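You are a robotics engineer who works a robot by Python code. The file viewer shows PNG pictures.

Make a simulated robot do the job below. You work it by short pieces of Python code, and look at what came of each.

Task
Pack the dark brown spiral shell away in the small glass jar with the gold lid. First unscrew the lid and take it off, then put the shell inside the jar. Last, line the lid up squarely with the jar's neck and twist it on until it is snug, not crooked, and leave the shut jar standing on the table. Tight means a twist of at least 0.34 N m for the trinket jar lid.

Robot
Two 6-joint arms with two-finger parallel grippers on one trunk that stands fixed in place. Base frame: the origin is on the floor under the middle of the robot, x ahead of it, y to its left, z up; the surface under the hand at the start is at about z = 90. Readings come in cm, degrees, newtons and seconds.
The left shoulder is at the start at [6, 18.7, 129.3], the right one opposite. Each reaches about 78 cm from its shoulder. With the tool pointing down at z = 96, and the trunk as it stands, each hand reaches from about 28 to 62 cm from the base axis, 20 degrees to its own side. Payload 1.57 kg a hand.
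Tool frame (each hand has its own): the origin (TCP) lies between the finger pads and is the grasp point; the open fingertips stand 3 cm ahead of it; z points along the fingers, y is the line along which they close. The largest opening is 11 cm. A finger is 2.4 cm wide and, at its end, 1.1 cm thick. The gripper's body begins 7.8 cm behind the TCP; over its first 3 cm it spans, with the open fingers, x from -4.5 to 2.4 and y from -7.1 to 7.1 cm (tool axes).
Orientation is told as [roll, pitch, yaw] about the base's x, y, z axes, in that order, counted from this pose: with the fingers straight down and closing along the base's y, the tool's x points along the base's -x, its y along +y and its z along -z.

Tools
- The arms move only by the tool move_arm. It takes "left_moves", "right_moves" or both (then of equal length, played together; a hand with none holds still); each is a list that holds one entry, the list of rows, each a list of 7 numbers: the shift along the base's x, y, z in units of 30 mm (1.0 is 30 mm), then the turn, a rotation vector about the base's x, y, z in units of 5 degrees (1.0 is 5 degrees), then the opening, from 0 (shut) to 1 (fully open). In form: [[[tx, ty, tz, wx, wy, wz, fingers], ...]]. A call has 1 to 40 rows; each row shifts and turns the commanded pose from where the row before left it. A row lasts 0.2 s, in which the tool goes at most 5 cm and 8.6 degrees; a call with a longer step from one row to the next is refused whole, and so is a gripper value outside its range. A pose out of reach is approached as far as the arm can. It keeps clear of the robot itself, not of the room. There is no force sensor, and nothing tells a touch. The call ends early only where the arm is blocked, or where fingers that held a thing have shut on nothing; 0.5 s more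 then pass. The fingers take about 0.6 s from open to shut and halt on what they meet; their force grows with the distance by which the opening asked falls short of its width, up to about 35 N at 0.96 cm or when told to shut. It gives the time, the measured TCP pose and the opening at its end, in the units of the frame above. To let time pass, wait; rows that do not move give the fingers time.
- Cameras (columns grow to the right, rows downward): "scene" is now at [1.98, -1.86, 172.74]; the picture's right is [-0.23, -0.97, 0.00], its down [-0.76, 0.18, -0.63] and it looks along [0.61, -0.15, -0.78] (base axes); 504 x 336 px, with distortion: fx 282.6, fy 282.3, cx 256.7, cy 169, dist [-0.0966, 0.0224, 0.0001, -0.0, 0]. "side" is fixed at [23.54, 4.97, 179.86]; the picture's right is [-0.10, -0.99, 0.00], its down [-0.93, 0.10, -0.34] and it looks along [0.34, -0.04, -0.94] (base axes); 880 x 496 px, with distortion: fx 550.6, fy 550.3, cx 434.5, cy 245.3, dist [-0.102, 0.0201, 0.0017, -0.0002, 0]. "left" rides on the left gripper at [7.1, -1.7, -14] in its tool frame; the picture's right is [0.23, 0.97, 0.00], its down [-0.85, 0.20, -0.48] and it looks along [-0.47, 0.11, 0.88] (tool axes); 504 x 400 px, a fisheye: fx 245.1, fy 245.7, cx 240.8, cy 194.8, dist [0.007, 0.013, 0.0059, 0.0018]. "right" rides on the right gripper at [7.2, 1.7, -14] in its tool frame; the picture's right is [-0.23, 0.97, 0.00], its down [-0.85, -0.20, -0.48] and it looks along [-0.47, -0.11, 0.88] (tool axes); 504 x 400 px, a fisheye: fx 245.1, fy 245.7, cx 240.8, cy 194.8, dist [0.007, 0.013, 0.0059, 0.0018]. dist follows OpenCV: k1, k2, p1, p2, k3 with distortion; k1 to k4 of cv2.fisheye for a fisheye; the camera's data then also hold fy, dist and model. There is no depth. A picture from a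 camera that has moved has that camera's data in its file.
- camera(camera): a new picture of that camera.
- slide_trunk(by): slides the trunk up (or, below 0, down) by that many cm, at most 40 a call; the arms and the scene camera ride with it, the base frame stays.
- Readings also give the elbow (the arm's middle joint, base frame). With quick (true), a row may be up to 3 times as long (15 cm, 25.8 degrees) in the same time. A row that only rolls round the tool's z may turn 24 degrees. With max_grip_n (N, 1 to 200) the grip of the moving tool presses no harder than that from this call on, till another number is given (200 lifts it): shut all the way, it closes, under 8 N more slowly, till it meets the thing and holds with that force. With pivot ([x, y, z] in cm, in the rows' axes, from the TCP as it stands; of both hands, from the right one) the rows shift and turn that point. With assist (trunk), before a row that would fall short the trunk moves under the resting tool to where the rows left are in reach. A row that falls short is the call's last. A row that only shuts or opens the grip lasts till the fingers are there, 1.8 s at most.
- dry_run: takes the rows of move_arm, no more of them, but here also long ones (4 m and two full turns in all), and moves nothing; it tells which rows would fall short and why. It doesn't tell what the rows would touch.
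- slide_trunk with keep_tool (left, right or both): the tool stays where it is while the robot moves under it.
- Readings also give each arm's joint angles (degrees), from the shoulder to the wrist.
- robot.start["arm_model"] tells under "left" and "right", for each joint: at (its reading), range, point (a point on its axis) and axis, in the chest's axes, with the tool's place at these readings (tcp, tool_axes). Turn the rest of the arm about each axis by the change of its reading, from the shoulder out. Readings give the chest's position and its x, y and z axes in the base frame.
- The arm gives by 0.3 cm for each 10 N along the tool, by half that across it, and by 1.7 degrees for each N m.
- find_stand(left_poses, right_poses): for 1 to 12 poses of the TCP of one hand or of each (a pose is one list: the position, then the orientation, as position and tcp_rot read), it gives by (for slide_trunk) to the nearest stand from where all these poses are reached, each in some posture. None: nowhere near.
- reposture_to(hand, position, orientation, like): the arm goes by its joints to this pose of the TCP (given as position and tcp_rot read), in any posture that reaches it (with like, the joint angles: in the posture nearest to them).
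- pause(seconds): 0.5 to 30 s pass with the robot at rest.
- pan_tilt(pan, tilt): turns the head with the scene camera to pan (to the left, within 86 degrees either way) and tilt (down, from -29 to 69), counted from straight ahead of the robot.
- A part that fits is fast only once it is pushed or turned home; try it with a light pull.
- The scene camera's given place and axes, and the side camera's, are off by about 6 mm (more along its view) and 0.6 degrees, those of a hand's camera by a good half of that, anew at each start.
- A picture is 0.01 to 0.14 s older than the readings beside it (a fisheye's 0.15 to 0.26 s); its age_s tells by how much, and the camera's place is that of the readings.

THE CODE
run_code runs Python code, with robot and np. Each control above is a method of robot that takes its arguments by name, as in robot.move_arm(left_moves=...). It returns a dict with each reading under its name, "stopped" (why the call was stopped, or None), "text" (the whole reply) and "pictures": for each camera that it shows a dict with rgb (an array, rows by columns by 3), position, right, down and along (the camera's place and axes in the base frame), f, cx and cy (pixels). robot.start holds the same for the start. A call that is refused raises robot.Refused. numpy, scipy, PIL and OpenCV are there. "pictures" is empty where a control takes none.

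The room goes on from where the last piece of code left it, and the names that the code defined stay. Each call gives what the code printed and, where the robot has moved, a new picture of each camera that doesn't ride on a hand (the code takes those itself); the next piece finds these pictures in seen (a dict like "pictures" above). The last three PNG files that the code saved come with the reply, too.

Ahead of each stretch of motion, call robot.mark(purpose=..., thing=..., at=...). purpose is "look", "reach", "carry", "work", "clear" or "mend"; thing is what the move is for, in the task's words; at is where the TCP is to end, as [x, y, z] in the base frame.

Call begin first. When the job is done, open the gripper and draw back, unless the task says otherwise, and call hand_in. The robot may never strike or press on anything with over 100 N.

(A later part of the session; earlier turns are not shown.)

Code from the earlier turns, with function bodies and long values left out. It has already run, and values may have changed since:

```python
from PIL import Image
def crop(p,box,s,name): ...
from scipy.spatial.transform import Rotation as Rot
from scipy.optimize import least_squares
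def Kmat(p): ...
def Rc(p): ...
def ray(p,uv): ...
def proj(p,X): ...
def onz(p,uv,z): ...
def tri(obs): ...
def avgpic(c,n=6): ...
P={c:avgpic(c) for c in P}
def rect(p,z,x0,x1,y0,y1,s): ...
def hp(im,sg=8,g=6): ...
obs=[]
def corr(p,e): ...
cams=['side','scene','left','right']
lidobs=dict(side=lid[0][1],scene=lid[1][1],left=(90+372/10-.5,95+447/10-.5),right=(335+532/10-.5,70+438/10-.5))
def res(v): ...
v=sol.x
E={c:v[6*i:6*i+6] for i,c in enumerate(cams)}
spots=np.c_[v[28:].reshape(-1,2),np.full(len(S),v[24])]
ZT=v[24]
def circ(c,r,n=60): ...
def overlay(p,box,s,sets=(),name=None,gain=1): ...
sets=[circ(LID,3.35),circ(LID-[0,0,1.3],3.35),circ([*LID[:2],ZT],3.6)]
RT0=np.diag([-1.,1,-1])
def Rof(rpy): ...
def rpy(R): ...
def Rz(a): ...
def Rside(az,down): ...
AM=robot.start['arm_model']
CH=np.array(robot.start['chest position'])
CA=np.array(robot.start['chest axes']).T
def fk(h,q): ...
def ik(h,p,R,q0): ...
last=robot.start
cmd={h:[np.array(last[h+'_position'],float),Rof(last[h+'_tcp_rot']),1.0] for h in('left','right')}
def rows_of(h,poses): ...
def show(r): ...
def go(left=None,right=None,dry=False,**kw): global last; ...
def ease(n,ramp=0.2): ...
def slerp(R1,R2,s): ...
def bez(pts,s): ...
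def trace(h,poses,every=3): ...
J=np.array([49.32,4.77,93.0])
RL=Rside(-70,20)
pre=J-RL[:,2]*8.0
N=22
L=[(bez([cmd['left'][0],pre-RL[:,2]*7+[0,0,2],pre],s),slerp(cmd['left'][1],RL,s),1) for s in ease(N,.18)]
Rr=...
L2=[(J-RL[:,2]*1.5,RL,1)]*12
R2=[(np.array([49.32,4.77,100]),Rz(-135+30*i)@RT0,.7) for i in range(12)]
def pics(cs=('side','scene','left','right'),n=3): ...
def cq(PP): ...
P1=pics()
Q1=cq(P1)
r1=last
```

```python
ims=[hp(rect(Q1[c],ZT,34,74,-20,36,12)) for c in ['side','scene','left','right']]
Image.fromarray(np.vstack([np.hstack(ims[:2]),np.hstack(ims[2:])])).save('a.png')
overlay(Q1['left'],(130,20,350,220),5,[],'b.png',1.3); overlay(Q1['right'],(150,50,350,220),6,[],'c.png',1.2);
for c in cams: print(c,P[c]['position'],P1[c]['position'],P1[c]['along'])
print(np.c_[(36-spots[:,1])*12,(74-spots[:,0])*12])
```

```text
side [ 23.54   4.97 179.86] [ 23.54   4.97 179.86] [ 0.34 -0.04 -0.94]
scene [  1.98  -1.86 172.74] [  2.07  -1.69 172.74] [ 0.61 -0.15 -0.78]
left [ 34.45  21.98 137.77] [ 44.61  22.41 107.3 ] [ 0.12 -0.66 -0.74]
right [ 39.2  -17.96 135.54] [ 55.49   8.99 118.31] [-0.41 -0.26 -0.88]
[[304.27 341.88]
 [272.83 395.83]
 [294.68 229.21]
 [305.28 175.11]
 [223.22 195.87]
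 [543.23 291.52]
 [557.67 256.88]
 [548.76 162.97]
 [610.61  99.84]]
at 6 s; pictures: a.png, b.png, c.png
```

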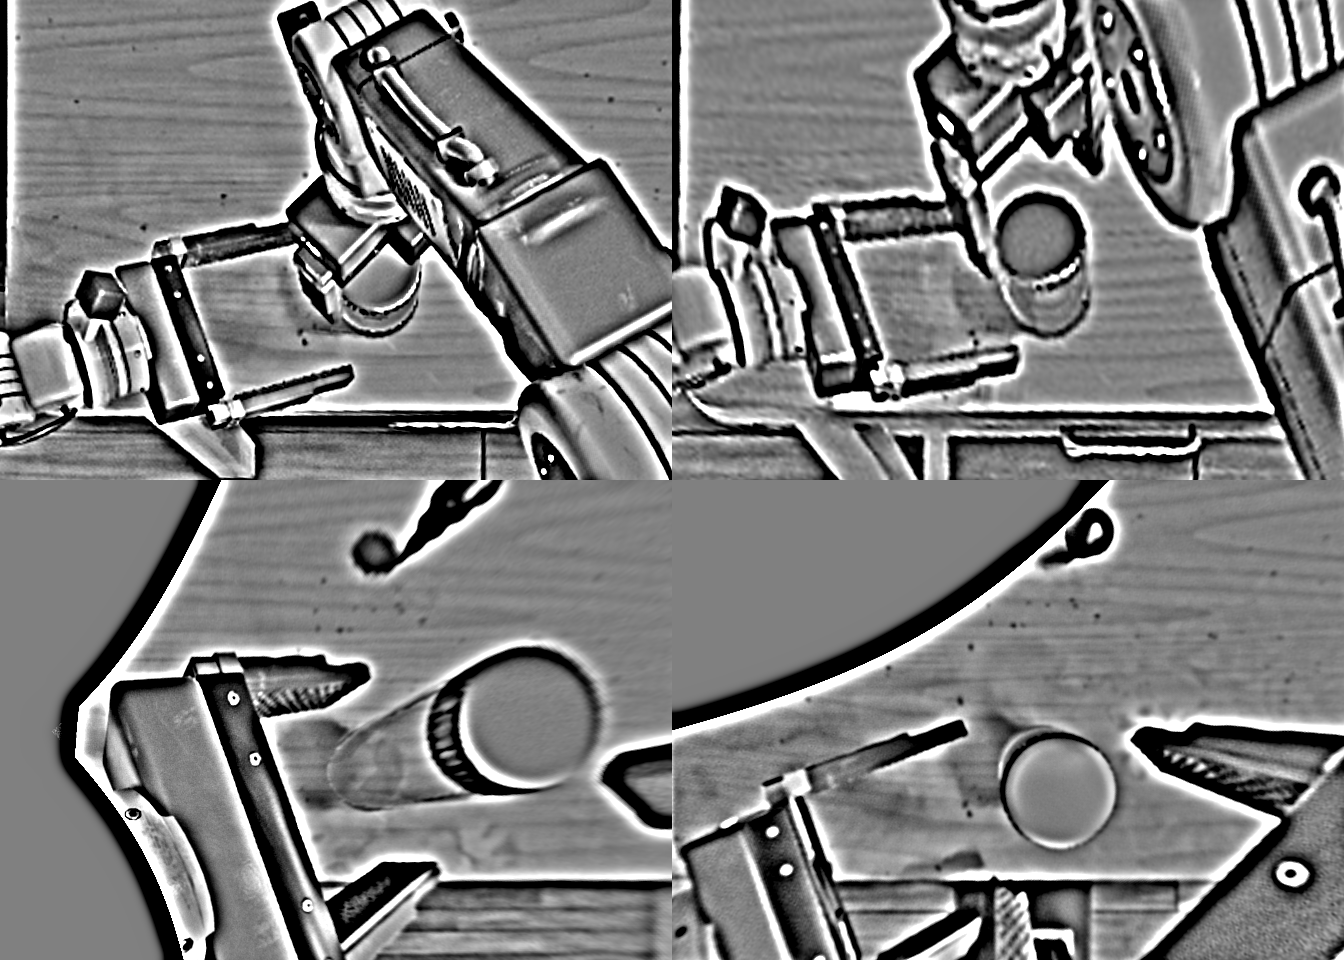

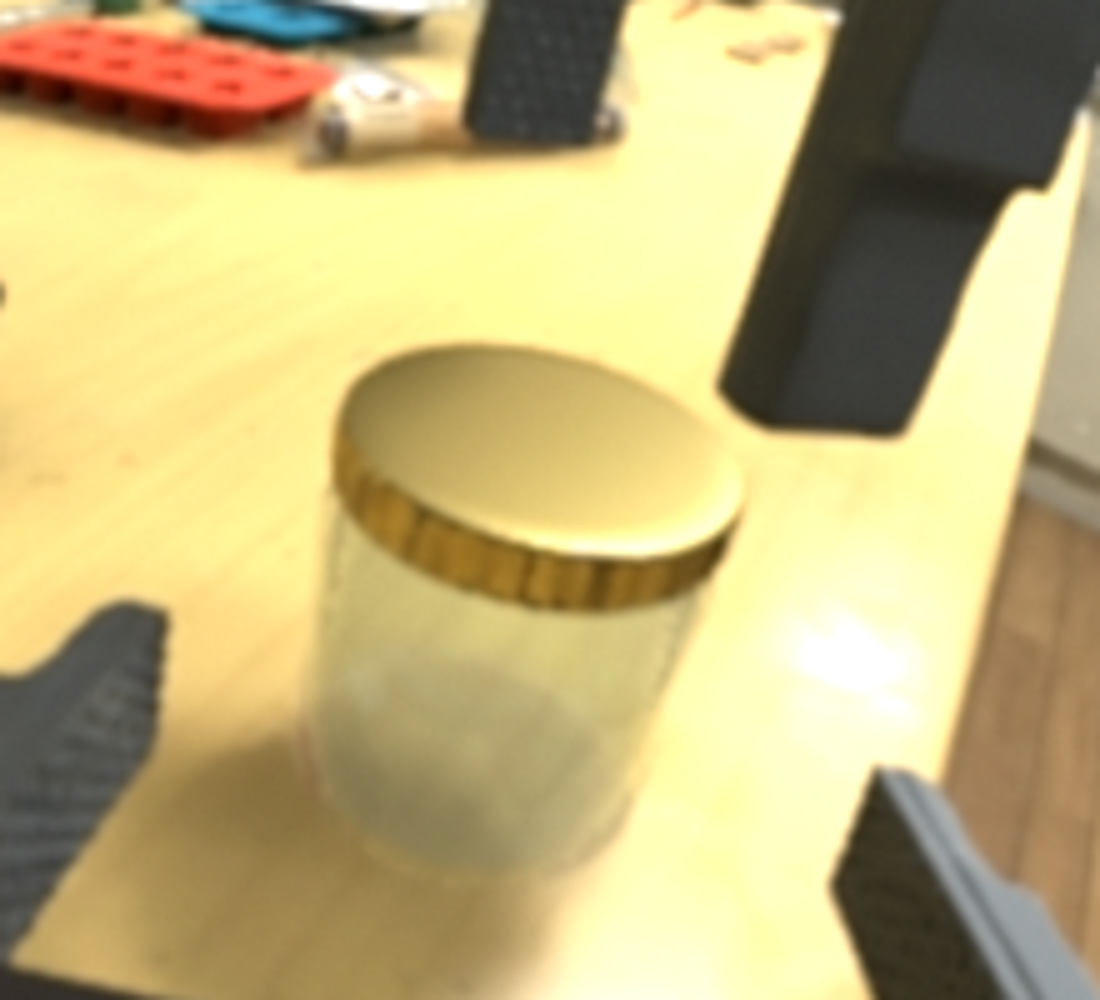

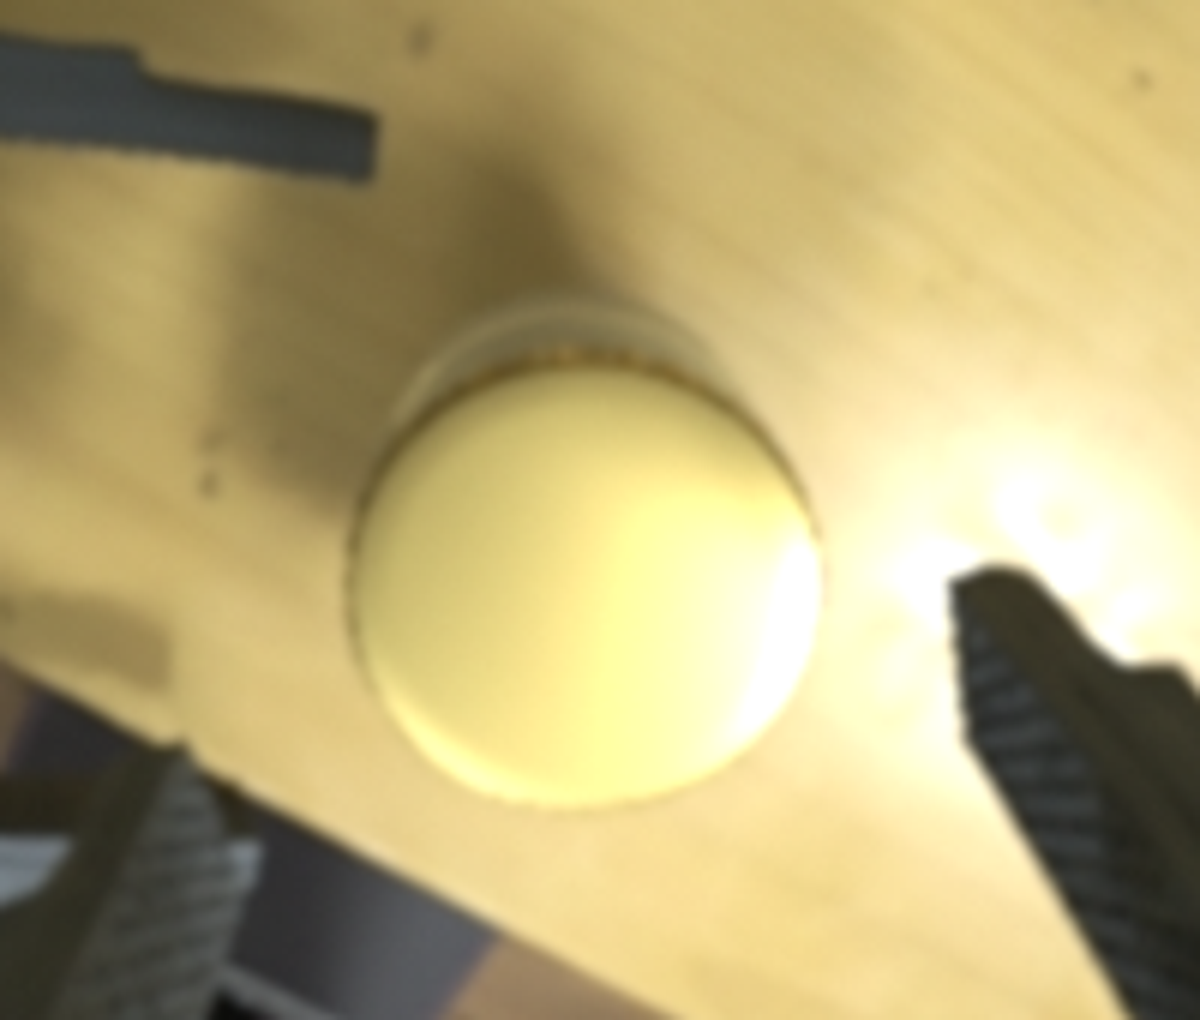

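```python
def px(o,s,pts): return np.array(pts,float)/s+np.array(o)-.5+.5/s
def rpx(p,z,u,v): return proj(p,[74-v/12,36-u/12,z])[0]
V={('0',c):P[c] for c in cams}; V.update({('1',c):P1[c] for c in('left','right')})
OB=[(i,('0',c),uv) for i,c,uv in obs]
for i,(u,w) in {3:(301,169),9:(424,138),10:(342,148),11:(322,101)}.items(): OB.append((i,('1','left'),rpx(Q1['left'],ZT,u,w)))
for i,(u,w) in {0:(297,334),2:(288,220),3:(299,167),4:(217,188),7:(541,156),8:(604,94),9:(425,134),10:(342,144)}.items(): OB.append((i,('1','right'),rpx(Q1['right'],ZT,u,w)))
for i,(u,w) in {9:(425,142),10:(341,152),11:(323,102)}.items(): OB.append((i,('0','side'),rpx(P['side'],90,u,w)))
for i,(u,w) in {10:(329,141),11:(312,88)}.items(): OB.append((i,('0','scene'),rpx(P['scene'],90,u,w)))
oL=lambda pts:px((130,20),5,pts); oR=lambda pts:px((150,50),6,pts)
# finger tip corners: view, readings, hand, sx, sy, uv
FT=[(('1','right'),r1,'right',1,1,oR((950,580))),(('1','right'),r1,'right',-1,1,oR((965,740))),(('1','right'),r1,'right',1,-1,oR((183,745))),
(('1','left'),r1,'left',1,1,oL((878,768))),(('1','left'),r1,'left',-1,1,oL((830,885))),(('1','left'),r1,'left',1,-1,oL((168,610))),(('1','left'),r1,'left',-1,-1,oL((158,745))),
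(('1','left'),r1,'right',1,1,oL((465,138))),(('1','left'),r1,'right',-1,1,oL((592,145))),(('1','left'),r1,'right',1,-1,oL((718,390))),(('1','right'),r1,'left',1,-1,oR((372,183)))]
ED=[(('1','left'),0,oL([(345,400),(400,360),(480,342),(560,351),(640,383),(700,425),(740,470)])),(('1','left'),1,oL([(335,485),(370,535),(430,577),(500,602),(580,615),(650,607),(700,585)])),
(('1','right'),0,oR([(347,590),(370,690),(440,775),(570,812),(700,780),(790,690),(824,580)])),(('1','right'),1,oR([(570,345),(450,390),(700,378)]))]
def cdist(p,C,uv):
    c=proj(p,C); out=[]
    for q in uv:
        k=np.argmin(np.linalg.norm(c[:-1]-q,axis=1)); t=c[k+1]-c[k-1 if k else -2]; t/=np.linalg.norm(t); out.append(t[0]*(q-c[k])[1]-t[1]*(q-c[k])[0])
    return np.array(out)
def tool(r,h,x): return np.array(r[h+'_position'])+np.array(x)@Rof(r[h+'_tcp_rot']).T
hv=[k for k in V if k[1] in('left','right')]
def res(v,verbose=False):
    E={c:v[6*i:6*i+6] for i,c in enumerate(cams)}; z=v[24]; Lc=v[25:28]; rad,hh,w,tz=v[28:32]; pts=v[32:56].reshape(-1,2); N_=v[56:].reshape(-1,6)
    Q={k:corr(V[k],E[k[1]]+(N_[hv.index(k)] if k in hv else 0)) for k in V}; r=[]
    for i,k,uv in OB: r+=list((proj(Q[k],[*pts[i],z])[0]-uv)/(0.3 if k[0]=='0' else .6))
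    for c in cams: r+=list((proj(Q[('0',c)],Lc)[0]-lidobs[c])/0.6)
    for k,rr,h,sx,sy,uv in FT:
        d=proj(Q[k],tool(rr,h,[sx*w,sy*rr[h+'_finger_gap']/2,tz]))[0]-uv; r+=list(d/1.2)
        if verbose: print(k,h,sx,sy,d)
    for k,b,uv in ED: r+=list(cdist(Q[k],circ(Lc-[0,0,b*hh],rad,361),uv)/.6)
    for c in cams:
        k=1 if c in('side','scene') else .55
        r+=list(E[c]/(k*np.array([.35,.35,.6,.35,.35,.35])))
    r+=list((N_/np.array([.06,.06,.06,.1,.1,.1])).ravel())
    r+=[(z-90)/.5,(w-1.1)/.15,(tz-3)/.06]
    return np.array(r)
v0=np.r_[v[:28],3.45,1.2,1.1,3,spots[:,:2].ravel(),62,0,61,7,65,9,np.zeros(24)]
sol=least_squares(res,v0); v1=sol.x; sd=np.sqrt(np.diag(np.linalg.inv(sol.jac.T@sol.jac)))
print(sol.cost,len(sol.fun)-len(v0),'\n',v1[:24].reshape(4,6),'\n',v1[24:32],sd[24:32],'\n',v1[56:].reshape(-1,6)); res(v1,True);
```

```text
50.680550555920036 129 
 [[ 0.04 -0.08  0.23  0.15  0.15  0.29]
 [ 0.24 -0.08  1.08 -0.15  0.48 -0.29]
 [ 0.48  0.16 -0.24 -0.15  0.31  0.06]
 [-0.3   0.19  0.51 -0.01  0.2  -0.11]] 
 [90.09 49.64  4.97 97.65  3.46  1.01  1.11  2.97] [0.07 0.03 0.04 0.06 0.02 0.06 0.03 0.04] 
 [[ 0.01  0.02  0.02 -0.04  0.04  0.02]
 [ 0.   -0.03 -0.02  0.04  0.02 -0.03]
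 [ 0.04 -0.01 -0.03 -0.01  0.04 -0.  ]
 [-0.03  0.05  0.03 -0.04  0.04  0.  ]]
('1', 'right') right 1 1 [-1.89 -0.13]
('1', 'right') right -1 1 [-1.06  0.87]
('1', 'right') right 1 -1 [ 0.48 -0.56]
('1', 'left') left 1 1 [-0.64 -1.11]
('1', 'left') left -1 1 [-0.07 -0.25]
('1', 'left') left 1 -1 [ 0.56 -0.01]
('1', 'left') left -1 -1 [-0.31 -0.23]
('1', 'left') right 1 1 [ 2.45 -0.1 ]
('1', 'left') right -1 1 [-0.16  0.69]
('1', 'left') right 1 -1 [-0.15 -0.44]
('1', 'right') left 1 -1 [-0.68  0.46]
at 6 s; pictures: none, as the robot has not moved
```

```python
E={c:v1[6*i:6*i+6] for i,c in enumerate(cams)}; ZT=v1[24]; LID=v1[25:28].copy(); spots=np.c_[v1[32:56].reshape(-1,2),np.full(12,ZT)]
Q=cq(P); Q1=cq(P1)
def err(h): return np.array(last[h+'_position'])-cmd[h][0]
J=np.array([LID[0],LID[1],92.9])
tl=J-RL[:,2]*1.5-err('left'); tr=np.array([LID[0],LID[1],99.7])-err('right')
pl,pr=cmd['left'][0],cmd['right'][0]; RR=cmd['right'][1]
L=[(pl+(tl-pl)*s,RL,1-0.2*s*s) for s in ease(7,.3)]
Rr=[(pr+(tr-pr)*np.array([min(1,1.5*s),min(1,1.5*s),s]),RR,.85-.08*s) for s in ease(7,.3)]
L+= [(tl,RL,g) for g in(.72,.66,.62,.5,0)]; Rr+=[Rr[-1]]*5
robot.mark(purpose="reach",thing="small glass jar and its gold lid",at=[float(x) for x in tl])
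go(L,Rr)
P2=pics(); Q2=cq(P2); r2=last
sets=[circ(LID,3.46),circ(LID-[0,0,1.0],3.46),circ([*LID[:2],ZT],3.5)]
overlay(Q2['left'],(0,0,504,400),2.4,sets+[spots],'a.png'); overlay(Q2['right'],(0,0,504,400),2.4,sets+[spots],'b.png');
```

```text
left [49.09  6.17 93.56] [1.0, 69.9, 110.5] gap 7.09 err [-0.15 -0.11  0.31] [-0.02  0.36 -0.44] q [14.1, 89.9, 0.0, 79.5, 91.4, 69.2, 11.6]
right [49.76  4.88 99.81] [0.1, 0.0, -134.8] gap 8.49 err [-0.17 -0.03  0.05] [-0.07 -0.07  0.2 ] q [-28.4, 67.5, 0.0, 60.7, -0.1, 51.6, 163.4]
t 9.0 stopped None chest [0.14, 0.22, 129.35]
at 9 s; pictures: scene, side, a.png, b.png
```

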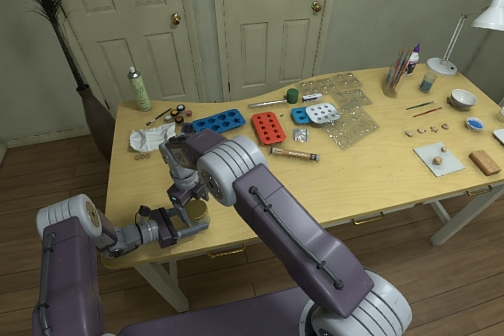

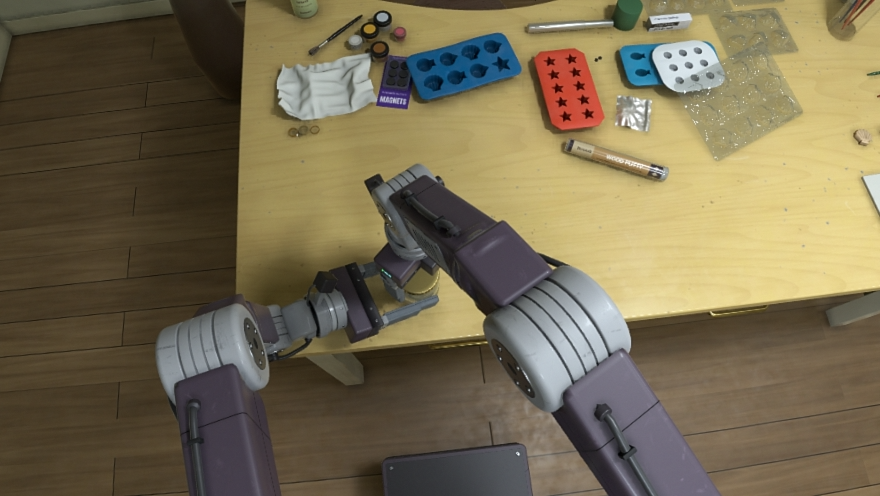

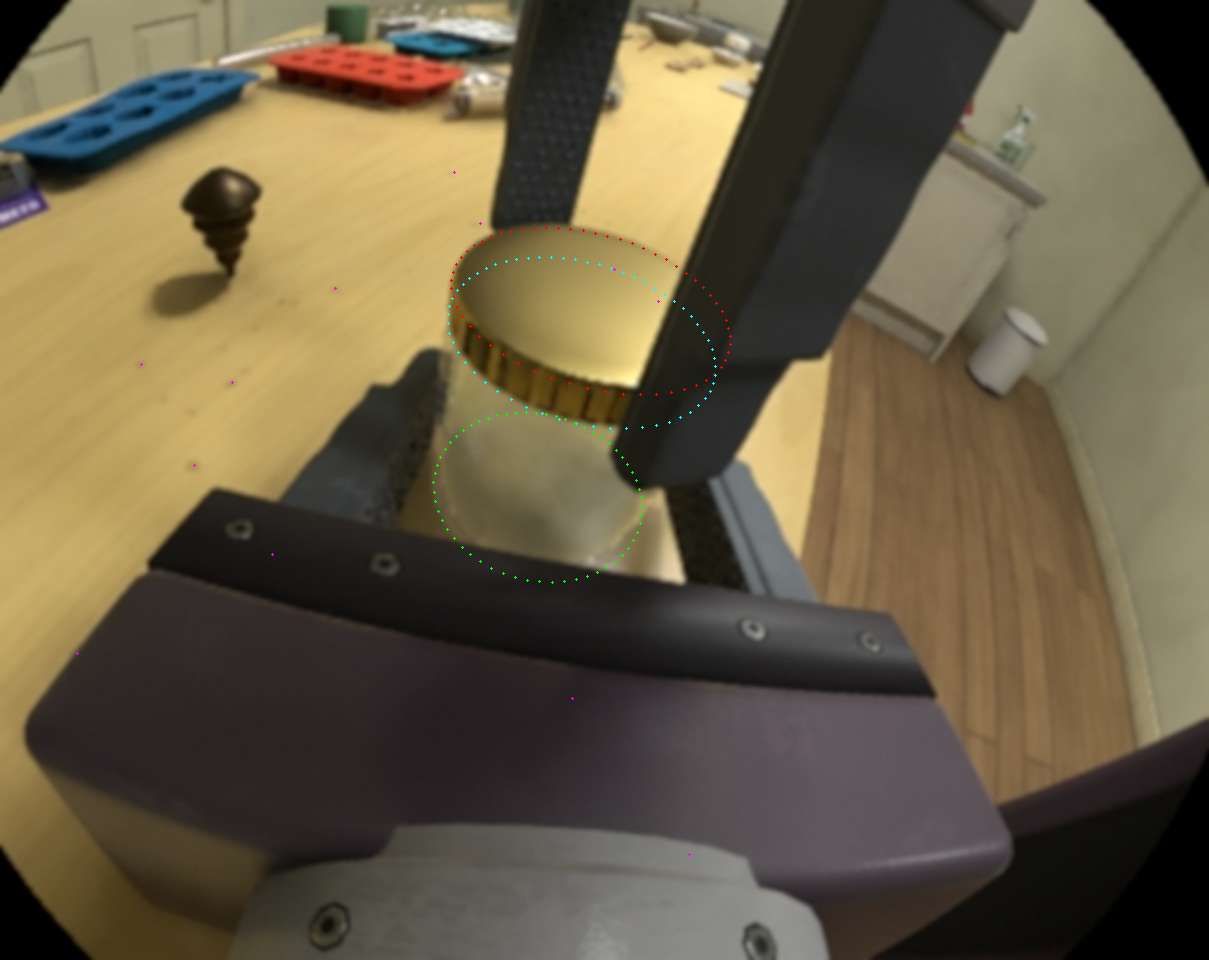

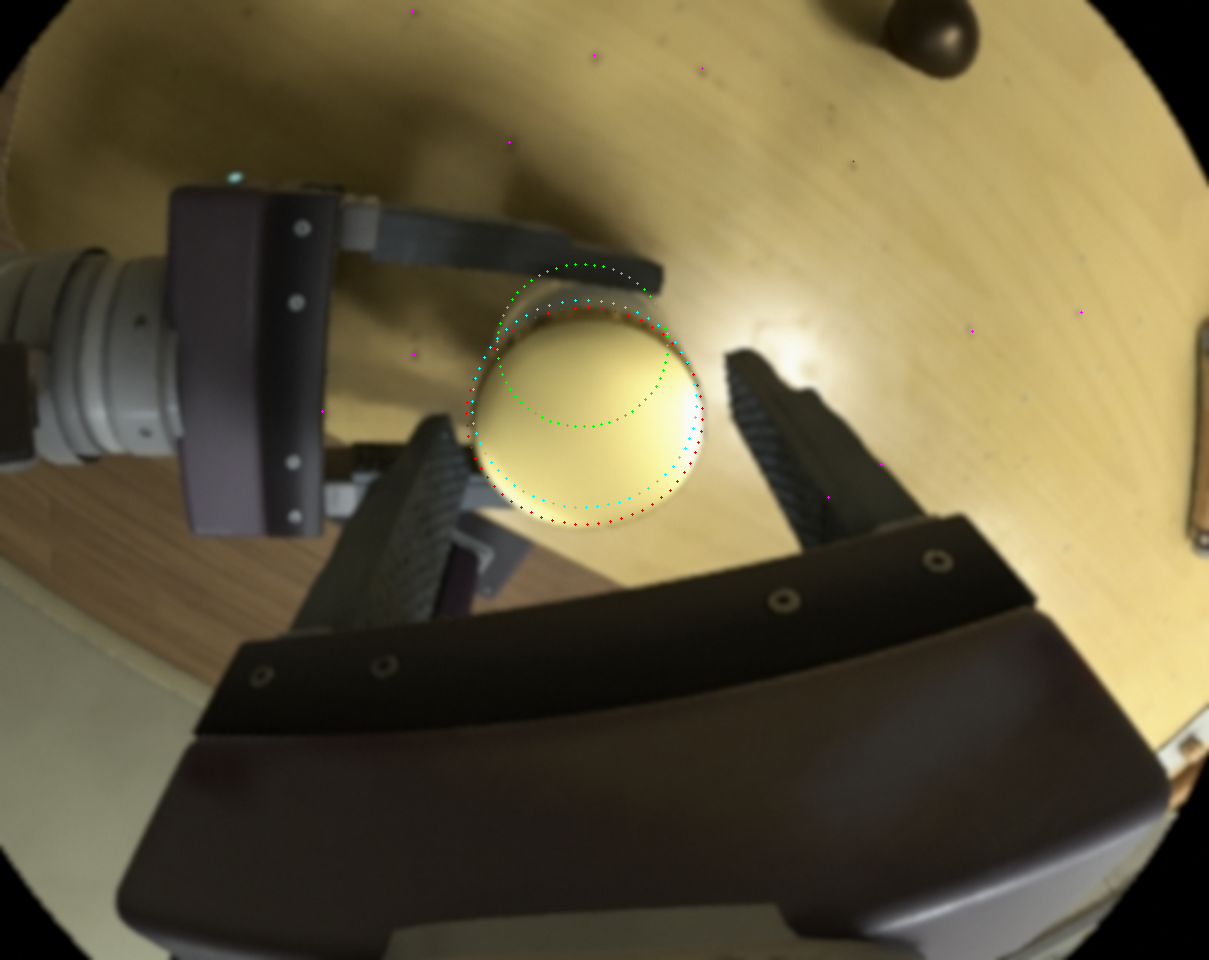

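```python
def tips(r,h): return tool(r,h,[[sx*1.11,sy*r[h+'_finger_gap']/2,2.97] for sx in(-1,1) for sy in(-1,1)])
overlay(Q2['left'],(170,70,330,220),7,[tips(r2,'right')],'a.png',1.2); overlay(Q2['right'],(170,100,330,240),7,[tips(r2,'right')],'b.png',1.0);
a=overlay(Q2['left'],(55,60,125,135),8,[],None,1.6); b=overlay(Q1['left'],(80,55,150,130),8,[],None,1.6)
Image.fromarray(np.hstack([a,b])).save('c.png')
```

```text
at 9 s; pictures: a.png, b.png, c.png
```

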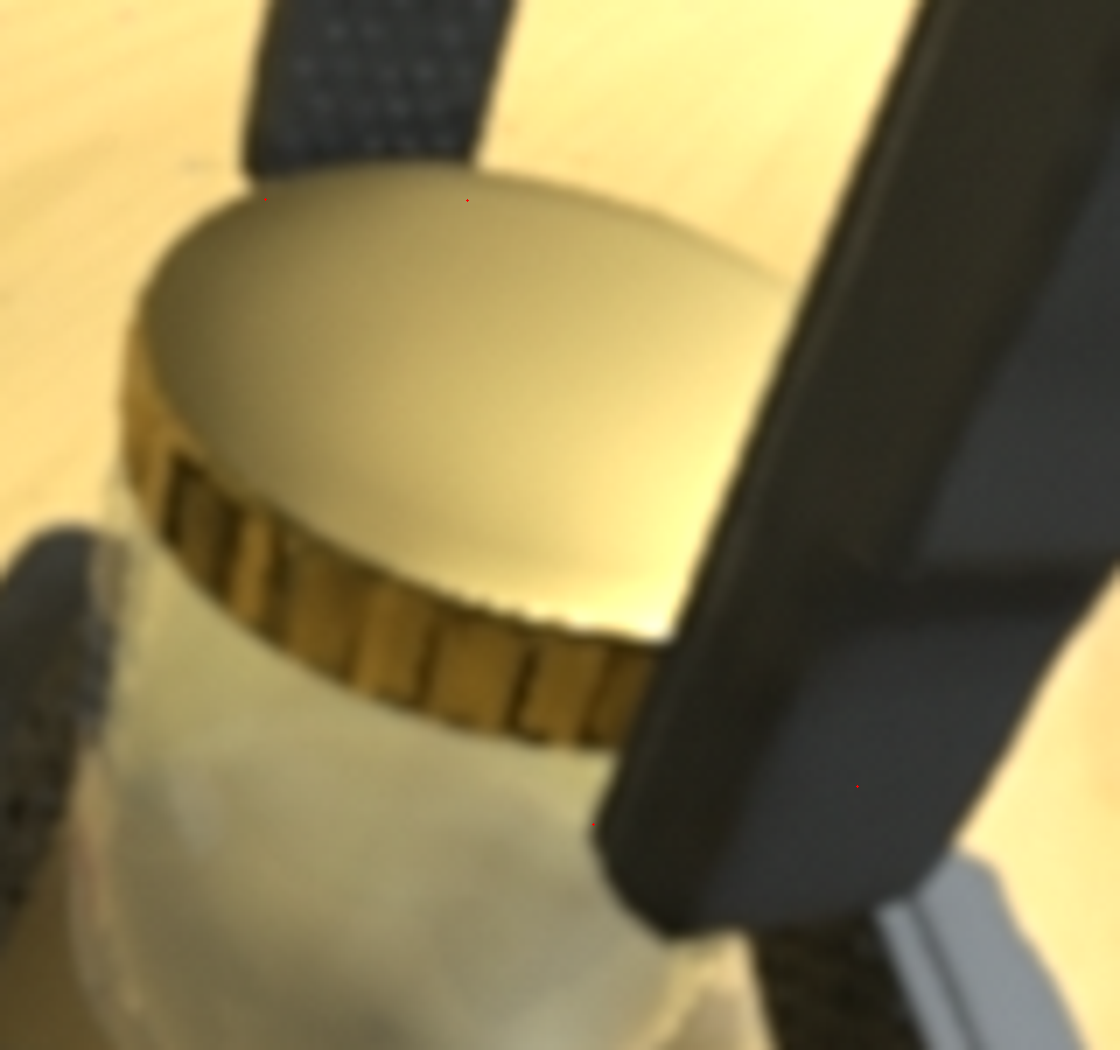

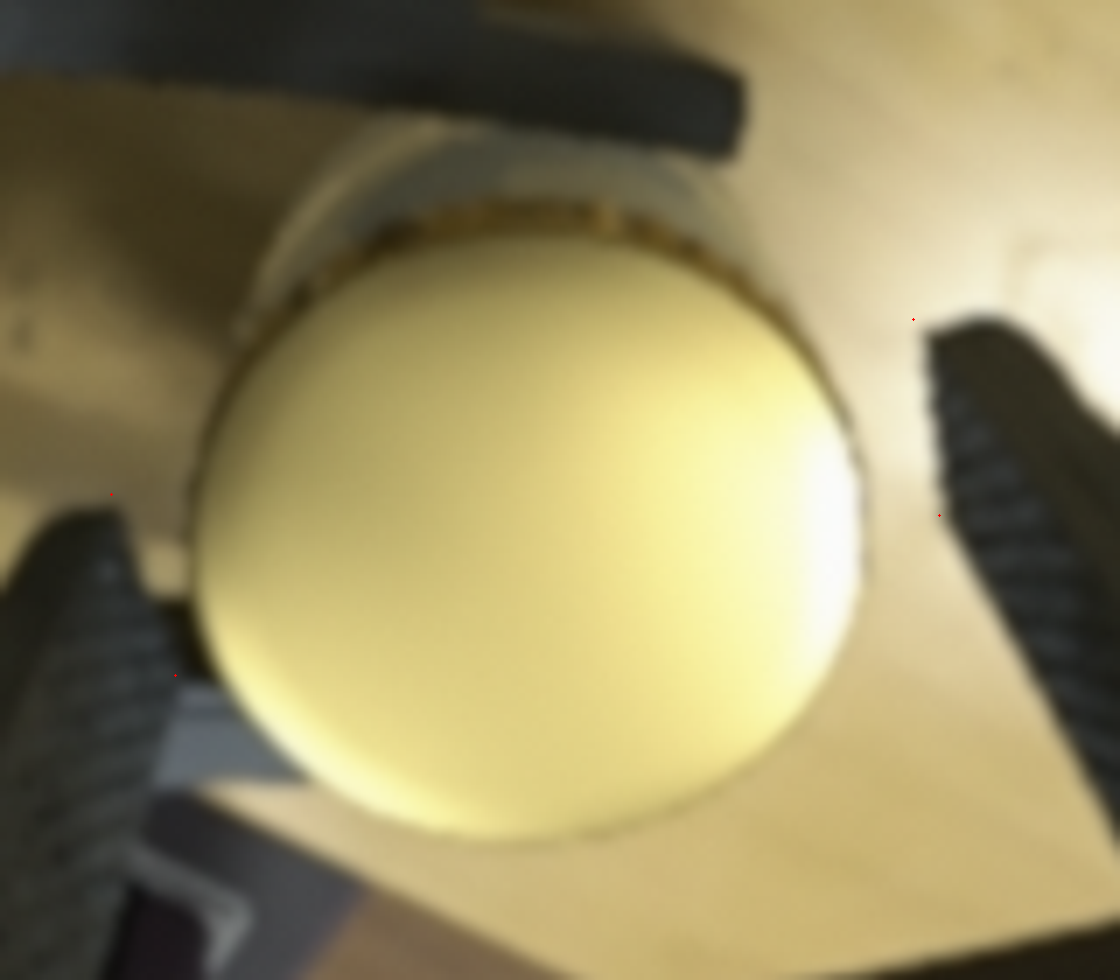

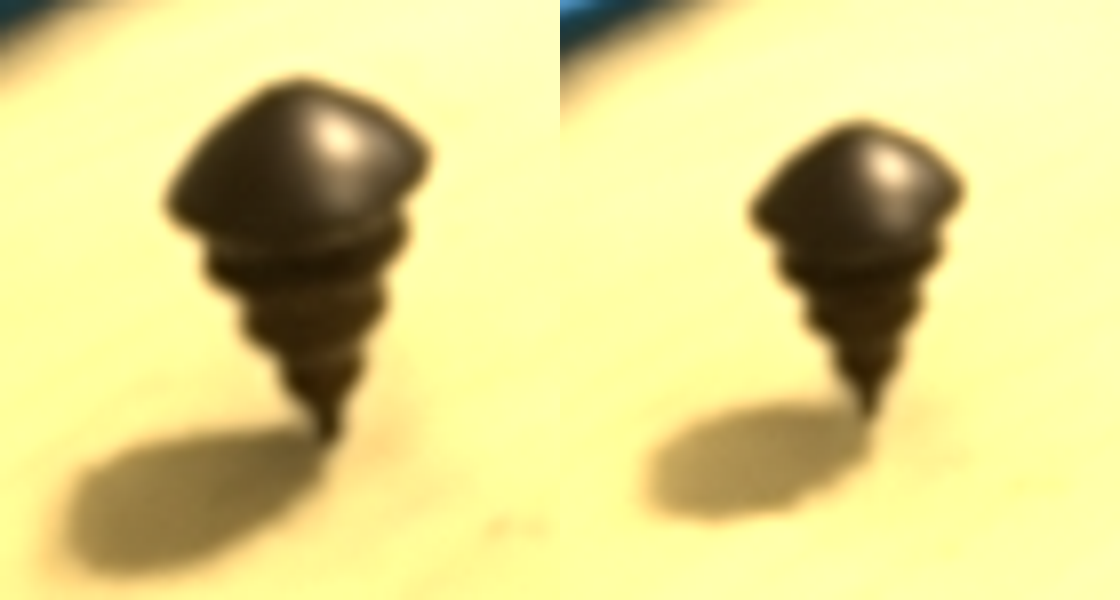

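```python
oL=lambda pts:px((170,70),7,pts); oR=lambda pts:px((170,100),7,pts)
ED2=[('left',0,oL([(140,300),(190,225),(420,160),(560,180),(680,222),(780,280)])),('left',1,oL([(125,480),(170,560),(270,645),(400,710),(520,745),(600,755)])),
('right',0,oR([(186,540),(205,660),(290,775),(500,846),(700,790),(810,690),(868,530)])),('right',1,oR([(530,198),(380,232),(680,228)]))]
def fitlid(QQ,ED,x0,free=(0,1,2,3,4)):
    x0=np.array(x0,float); free=list(free)
    def f(y):
        x=x0.copy(); x[free]=y
        return np.concatenate([cdist(QQ[c],circ(x[:3]-[0,0,b*x[4]],x[3],361),uv) for c,b,uv in ED])
    s=least_squares(f,x0[free]); x=x0.copy(); x[free]=s.x; return x,np.sqrt(np.mean(s.fun**2))
print(fitlid(Q2,ED2,[*LID,3.46,1.0]))
print(fitlid(Q2,ED2[:2],[*LID,3.46,1.0],(0,1,2,4)));print(fitlid(Q2,ED2[2:],[*LID,3.46,1.0],(0,1,3)))
s2=lambda p:px((55,60),8,p); s1=lambda p:px((80,55),8,np.array(p)-[560,0])
print('tip',onz(Q2['left'],s2((328,448)),ZT),onz(Q1['left'],s1((868,420)),ZT))
o=[(Q2['left'],s2((298,180))),(Q1['left'],s1((857,201))),(Q['side'],(370+374/7-.5,150+203/7-.5)),(Q2['right'],(933/2.4-.5,35/2.4-.5)),(Q1['right'],(880/2.4-.5,36/2.4-.5))]
SH,e=tri(o); print(SH,e)
for p,a,b in[(Q2['left'],s2((163,205)),s2((434,156))),(Q1['left'],s1((748,213)),s1((966,190))),(Q['side'],(370+300/7,179),(370+448/7,179))]:
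    print('width',np.linalg.norm(ray(p,a)-ray(p,b))*np.linalg.norm(SH-p['position']))
for z in(90.1,91,92,93,94,94.5,95,95.5,96): print(z,(proj(Q2['left'],[SH[0],SH[1],z])[0]+.5-[55,60])*8)
```

```text
(array([49.58,  4.85, 97.74,  3.45,  1.12]), np.float64(0.9437347454380631))
(array([49.73,  4.7 , 97.63,  3.46,  1.17]), np.float64(0.39429637407956014))
(array([49.49,  4.79, 97.65,  3.46,  1.  ]), np.float64(0.7486938346038556))
tip [67.29  2.45 90.09] [67.28  2.49 90.09]
[67.39  2.15 94.02] [array([0.9, 0.3]), array([ 0.7, -0.1]), array([0. , 0.9]), array([ 0.6, -4.3]), array([0.6, 0.7])]
width 3.6119499719904082
width 3.5474561705544785
width 3.67278495244851
90.1 [340.25 436.16]
91 [331.95 381.1 ]
92 [322.98 317.7 ]
93 [314.32 251.94]
94 [306.04 183.8 ]
94.5 [302.06 148.84]
95 [298.19 113.27]
95.5 [294.45  77.11]
96 [290.85  40.35]
at 9 s; pictures: none, as the robot has not moved
```

```python
pr=cmd['right'][0]; tr=pr+np.array([-.17,-.06,-.13])
robot.mark(purpose="reach",thing="gold lid",at=[float(x) for x in tr])
go(right=[((pr+tr)/2,RR,.72),(tr,RR,.66),(tr,RR,.6),(tr,RR,0)])
P3=pics(('left','right')); Q3=cq(P3); r3=last
robot.mark(purpose="work",thing="gold lid",at=[float(x) for x in tr])
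yaw=-135
go(right=[(tr,Rz(yaw+120*s)@RT0,0) for s in ease(11,.3)]); yaw+=120
P4=pics(('left','right')); Q4=cq(P4); r4=last
LID=np.array([49.6,4.8,97.68]); sets=[circ(LID,3.46),circ(LID-[0,0,1.15],3.46)]
Image.fromarray(np.hstack([overlay(q['left'],(160,60,340,260),4,sets,None,1.2) for q in(Q3,Q4)])).save('a.png')
Image.fromarray(np.hstack([overlay(q['right'],(100,20,400,280),2.4,sets,None,1.1) for q in(Q3,Q4)])).save('b.png')
```

```text
left [49.12  6.21 93.56] [1.2, 70.0, 110.8] gap 7.09 err [-0.12 -0.07  0.31] [-0.14  0.38 -0.33] q [14.2, 89.8, 0.0, 79.7, 91.5, 69.3, 11.4]
right [49.52  4.85 99.67] [0.1, -0.2, -134.8] gap 6.83 err [-0.24  0.    0.04] [-0.21  0.07  0.2 ] q [-28.6, 67.2, 0.0, 61.6, -0.2, 51.2, 163.5]
t 10.7 stopped None chest [0.22, 0.21, 129.34]
left [49.04  6.19 93.57] [0.5, 69.9, 110.2] gap 7.09 err [-0.2  -0.09  0.32] [ 0.03  0.2  -0.27] q [14.2, 89.7, 0.0, 80.1, 91.7, 69.2, 10.9]
right [49.75  4.95 99.91] [0.2, -0.4, -14.8] gap 6.83 err [-0.01  0.1   0.28] [ 0.09 -0.44  0.2 ] q [-28.4, 66.8, 0.0, 62.0, 0.0, 50.7, 43.3]
t 13.2 stopped None chest [0.2, 0.2, 129.34]
at 13 s; pictures: scene, side, a.png, b.png
```

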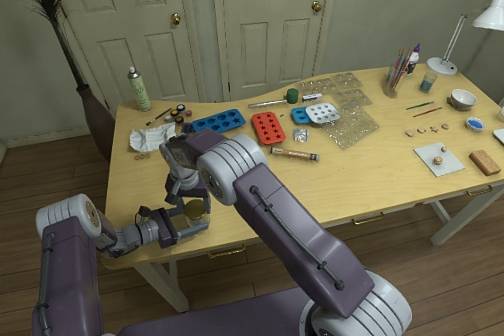

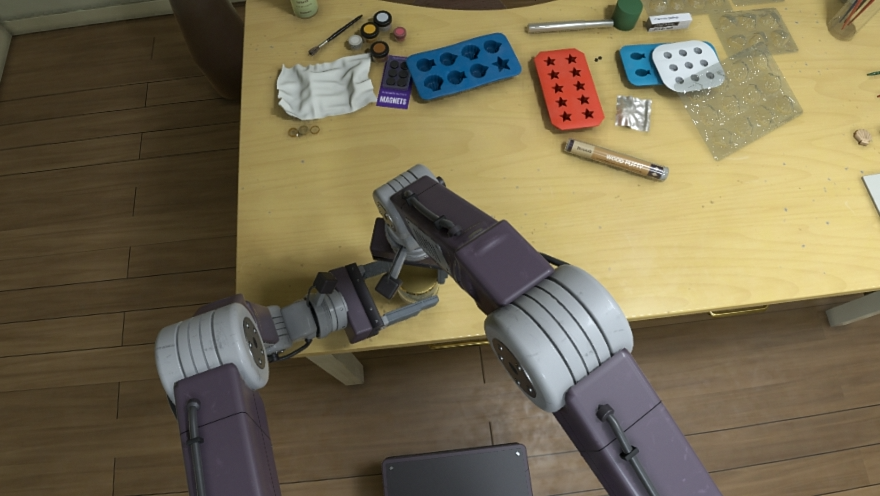

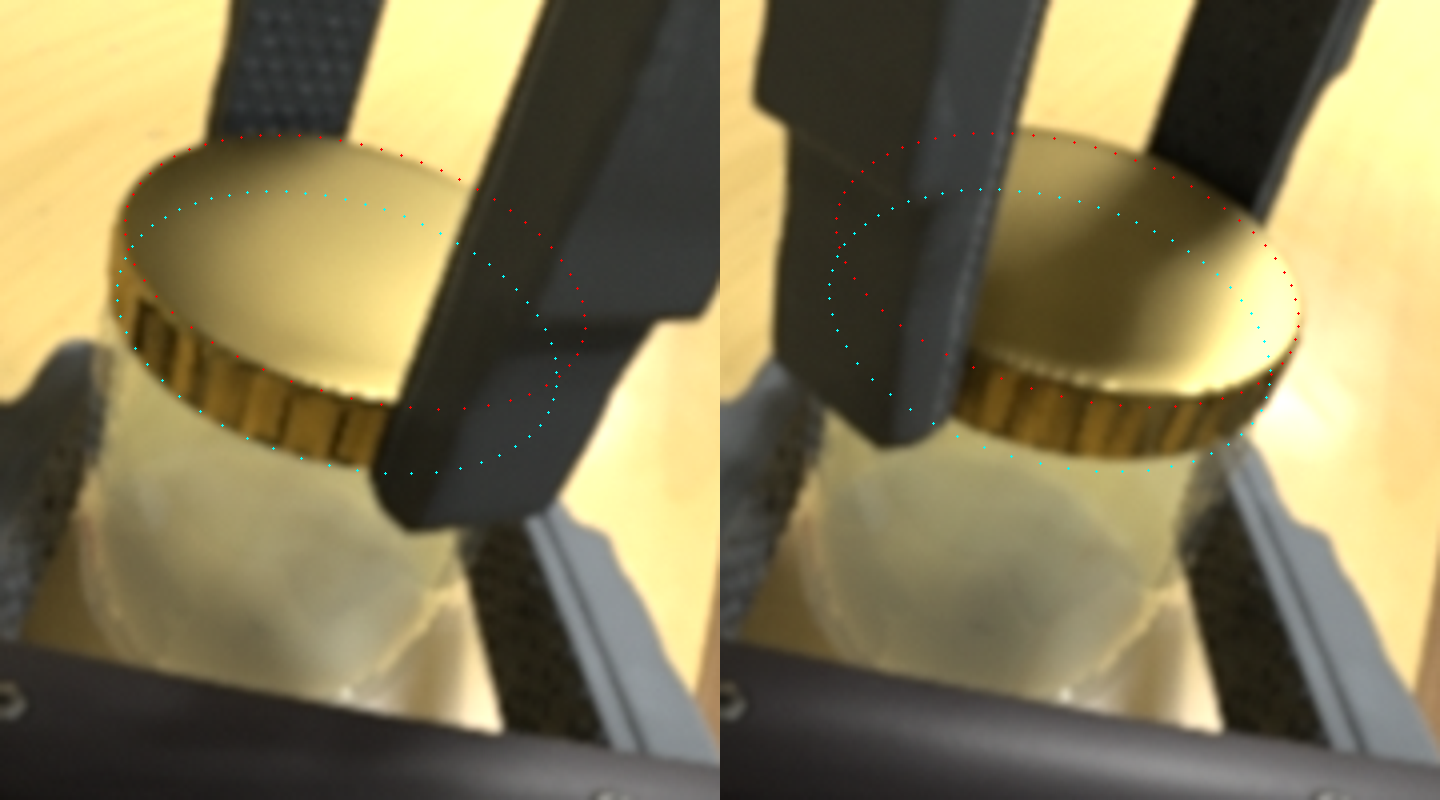

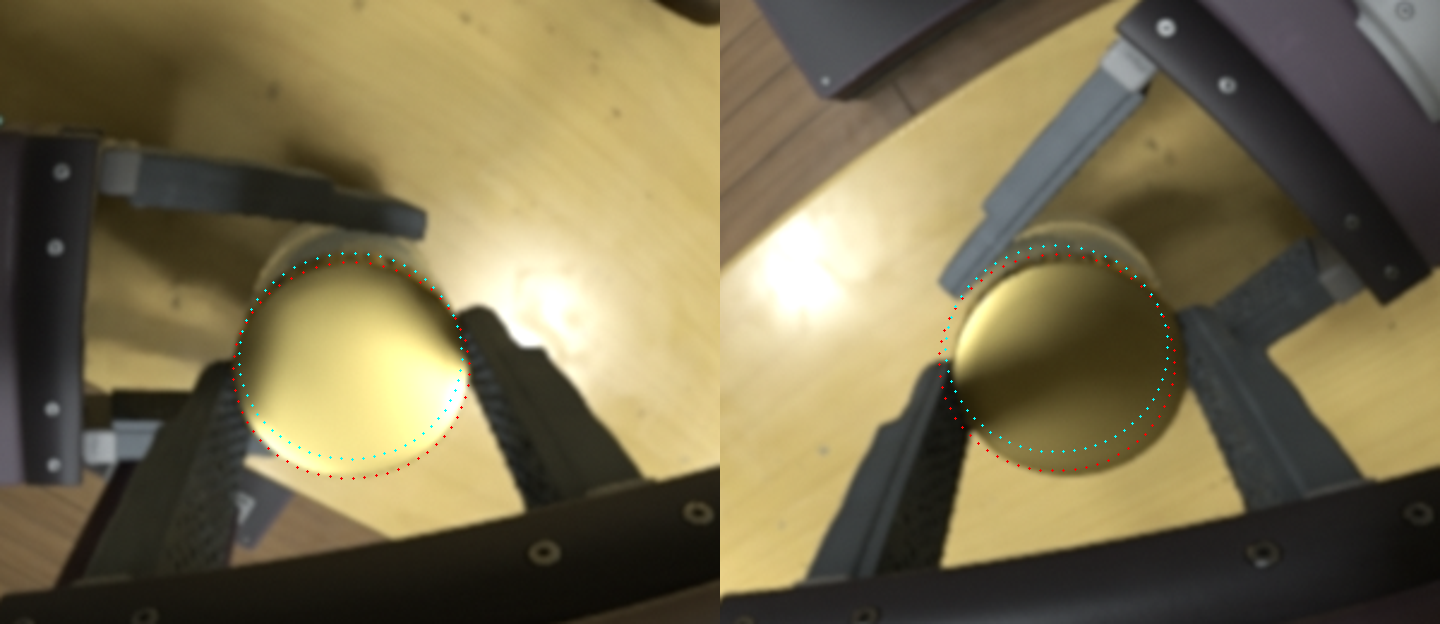

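```python
tr0=tr.copy()
go(right=[(tr0+[0,0,.15*min(1,4*s)+.25*s],Rz(yaw+208*s)@RT0,0) for s in ease(17,.2)],quick=True); yaw+=208
P5=pics(('left','right')); Q5=cq(P5); r5=last
Image.fromarray(np.hstack([overlay(q['left'],(160,60,340,260),4,sets,None,1.2) for q in(Q4,Q5)])).save('a.png')
Image.fromarray(np.hstack([overlay(q['right'],(100,20,400,280),2.4,sets,None,1.1) for q in(Q4,Q5)])).save('b.png')
```

```text
left [49.11  6.2  93.43] [0.6, 69.9, 110.3] gap 7.09 err [-0.13 -0.08  0.18] [ 0.02  0.23 -0.26] q [14.1, 89.7, 0.0, 79.8, 91.7, 69.2, 11.2]
right [ 49.59   4.86 100.02] [0.1, -0.4, -166.9] gap 6.83 err [-0.17  0.01 -0.01] [-0.19  0.37  0.1 ] q [-28.5, 66.9, 0.0, 61.2, 0.0, 52.2, -164.7]
t 16.9 stopped None chest [0.22, 0.2, 129.34]
at 17 s; pictures: scene, side, a.png, b.png
```

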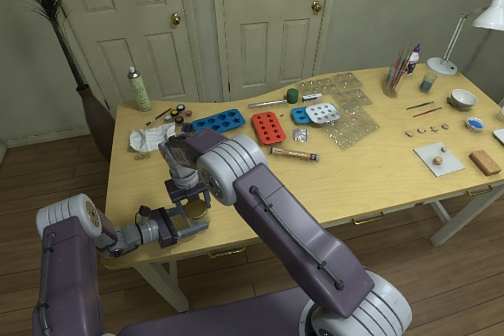

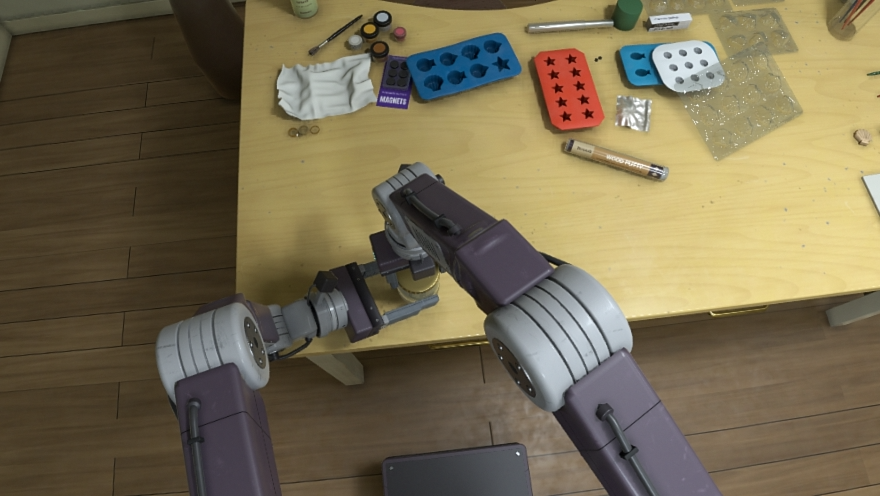

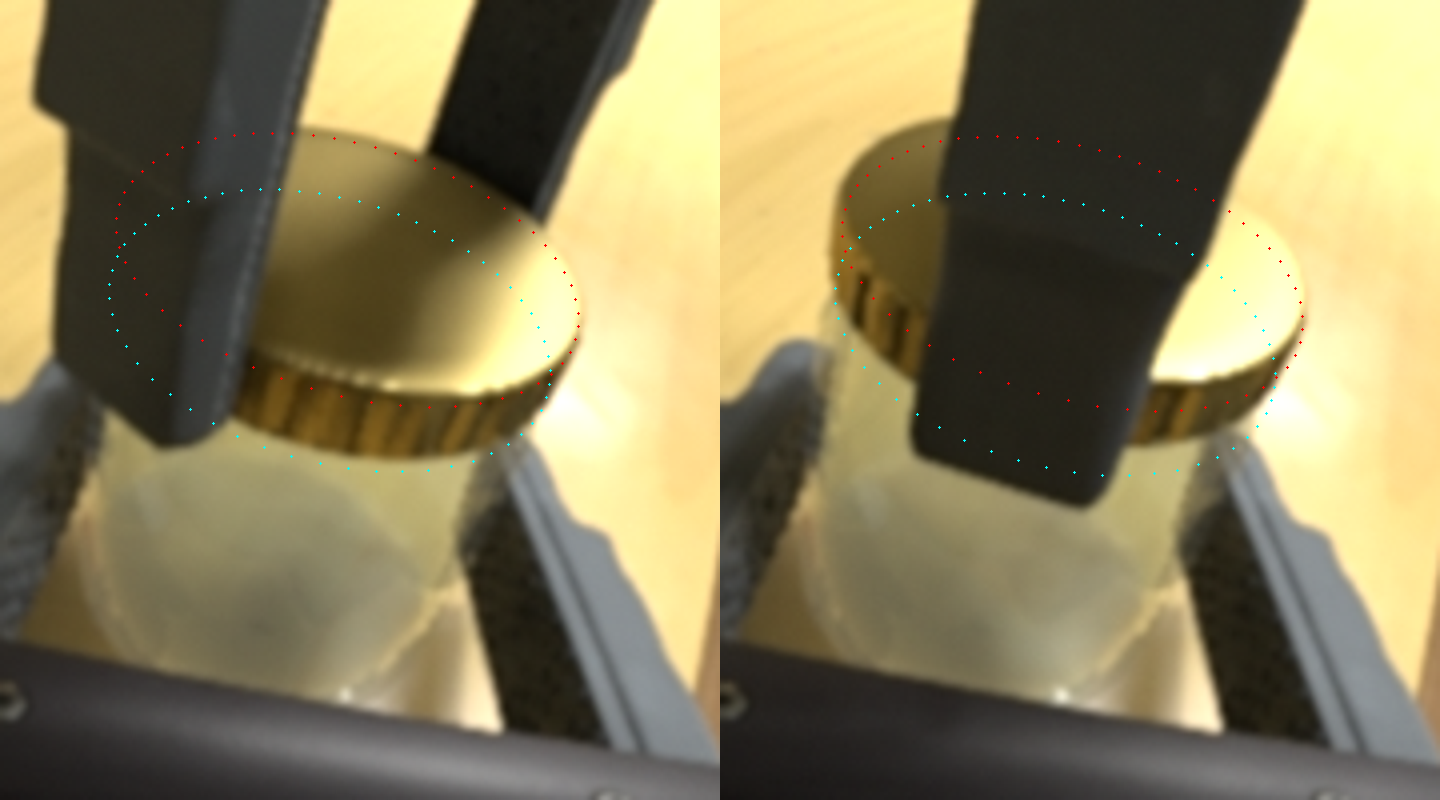

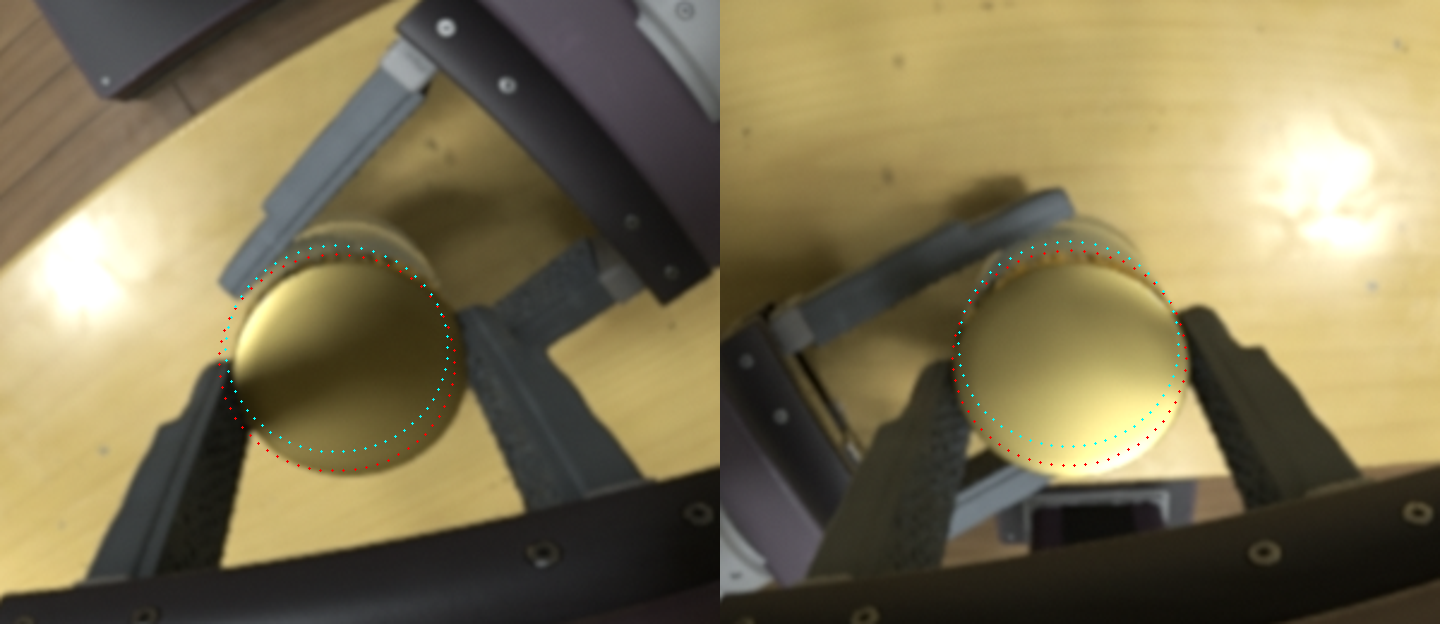

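```python
p5=cmd['right'][0].copy(); R5=cmd['right'][1].copy()
robot.mark(purpose="work",thing="gold lid",at=[float(x) for x in p5+[0,0,.9]])
go(right=[(p5+[0,0,.9*s],R5,0) for s in ease(3,0)])
P6=pics(('left','right')); Q6=cq(P6); r6=last
Image.fromarray(np.hstack([overlay(q['left'],(160,60,340,260),4,sets,None,1.2) for q in(Q5,Q6)])).save('a.png')
```

```text
left [49.06  6.24 93.43] [0.6, 69.8, 110.4] gap 7.09 err [-0.18 -0.04  0.18] [ 0.12  0.26 -0.16] q [14.2, 89.7, 0.0, 79.9, 91.6, 69.2, 11.1]
right [ 49.66   4.71 100.96] [0.2, -0.5, -167.1] gap 6.83 err [-0.1  -0.14  0.03] [-0.31  0.44 -0.1 ] q [-28.4, 65.7, 0.0, 61.6, 0.0, 53.0, -164.5]
t 17.9 stopped None chest [0.22, 0.2, 129.34]
at 18 s; pictures: scene, side, a.png
```

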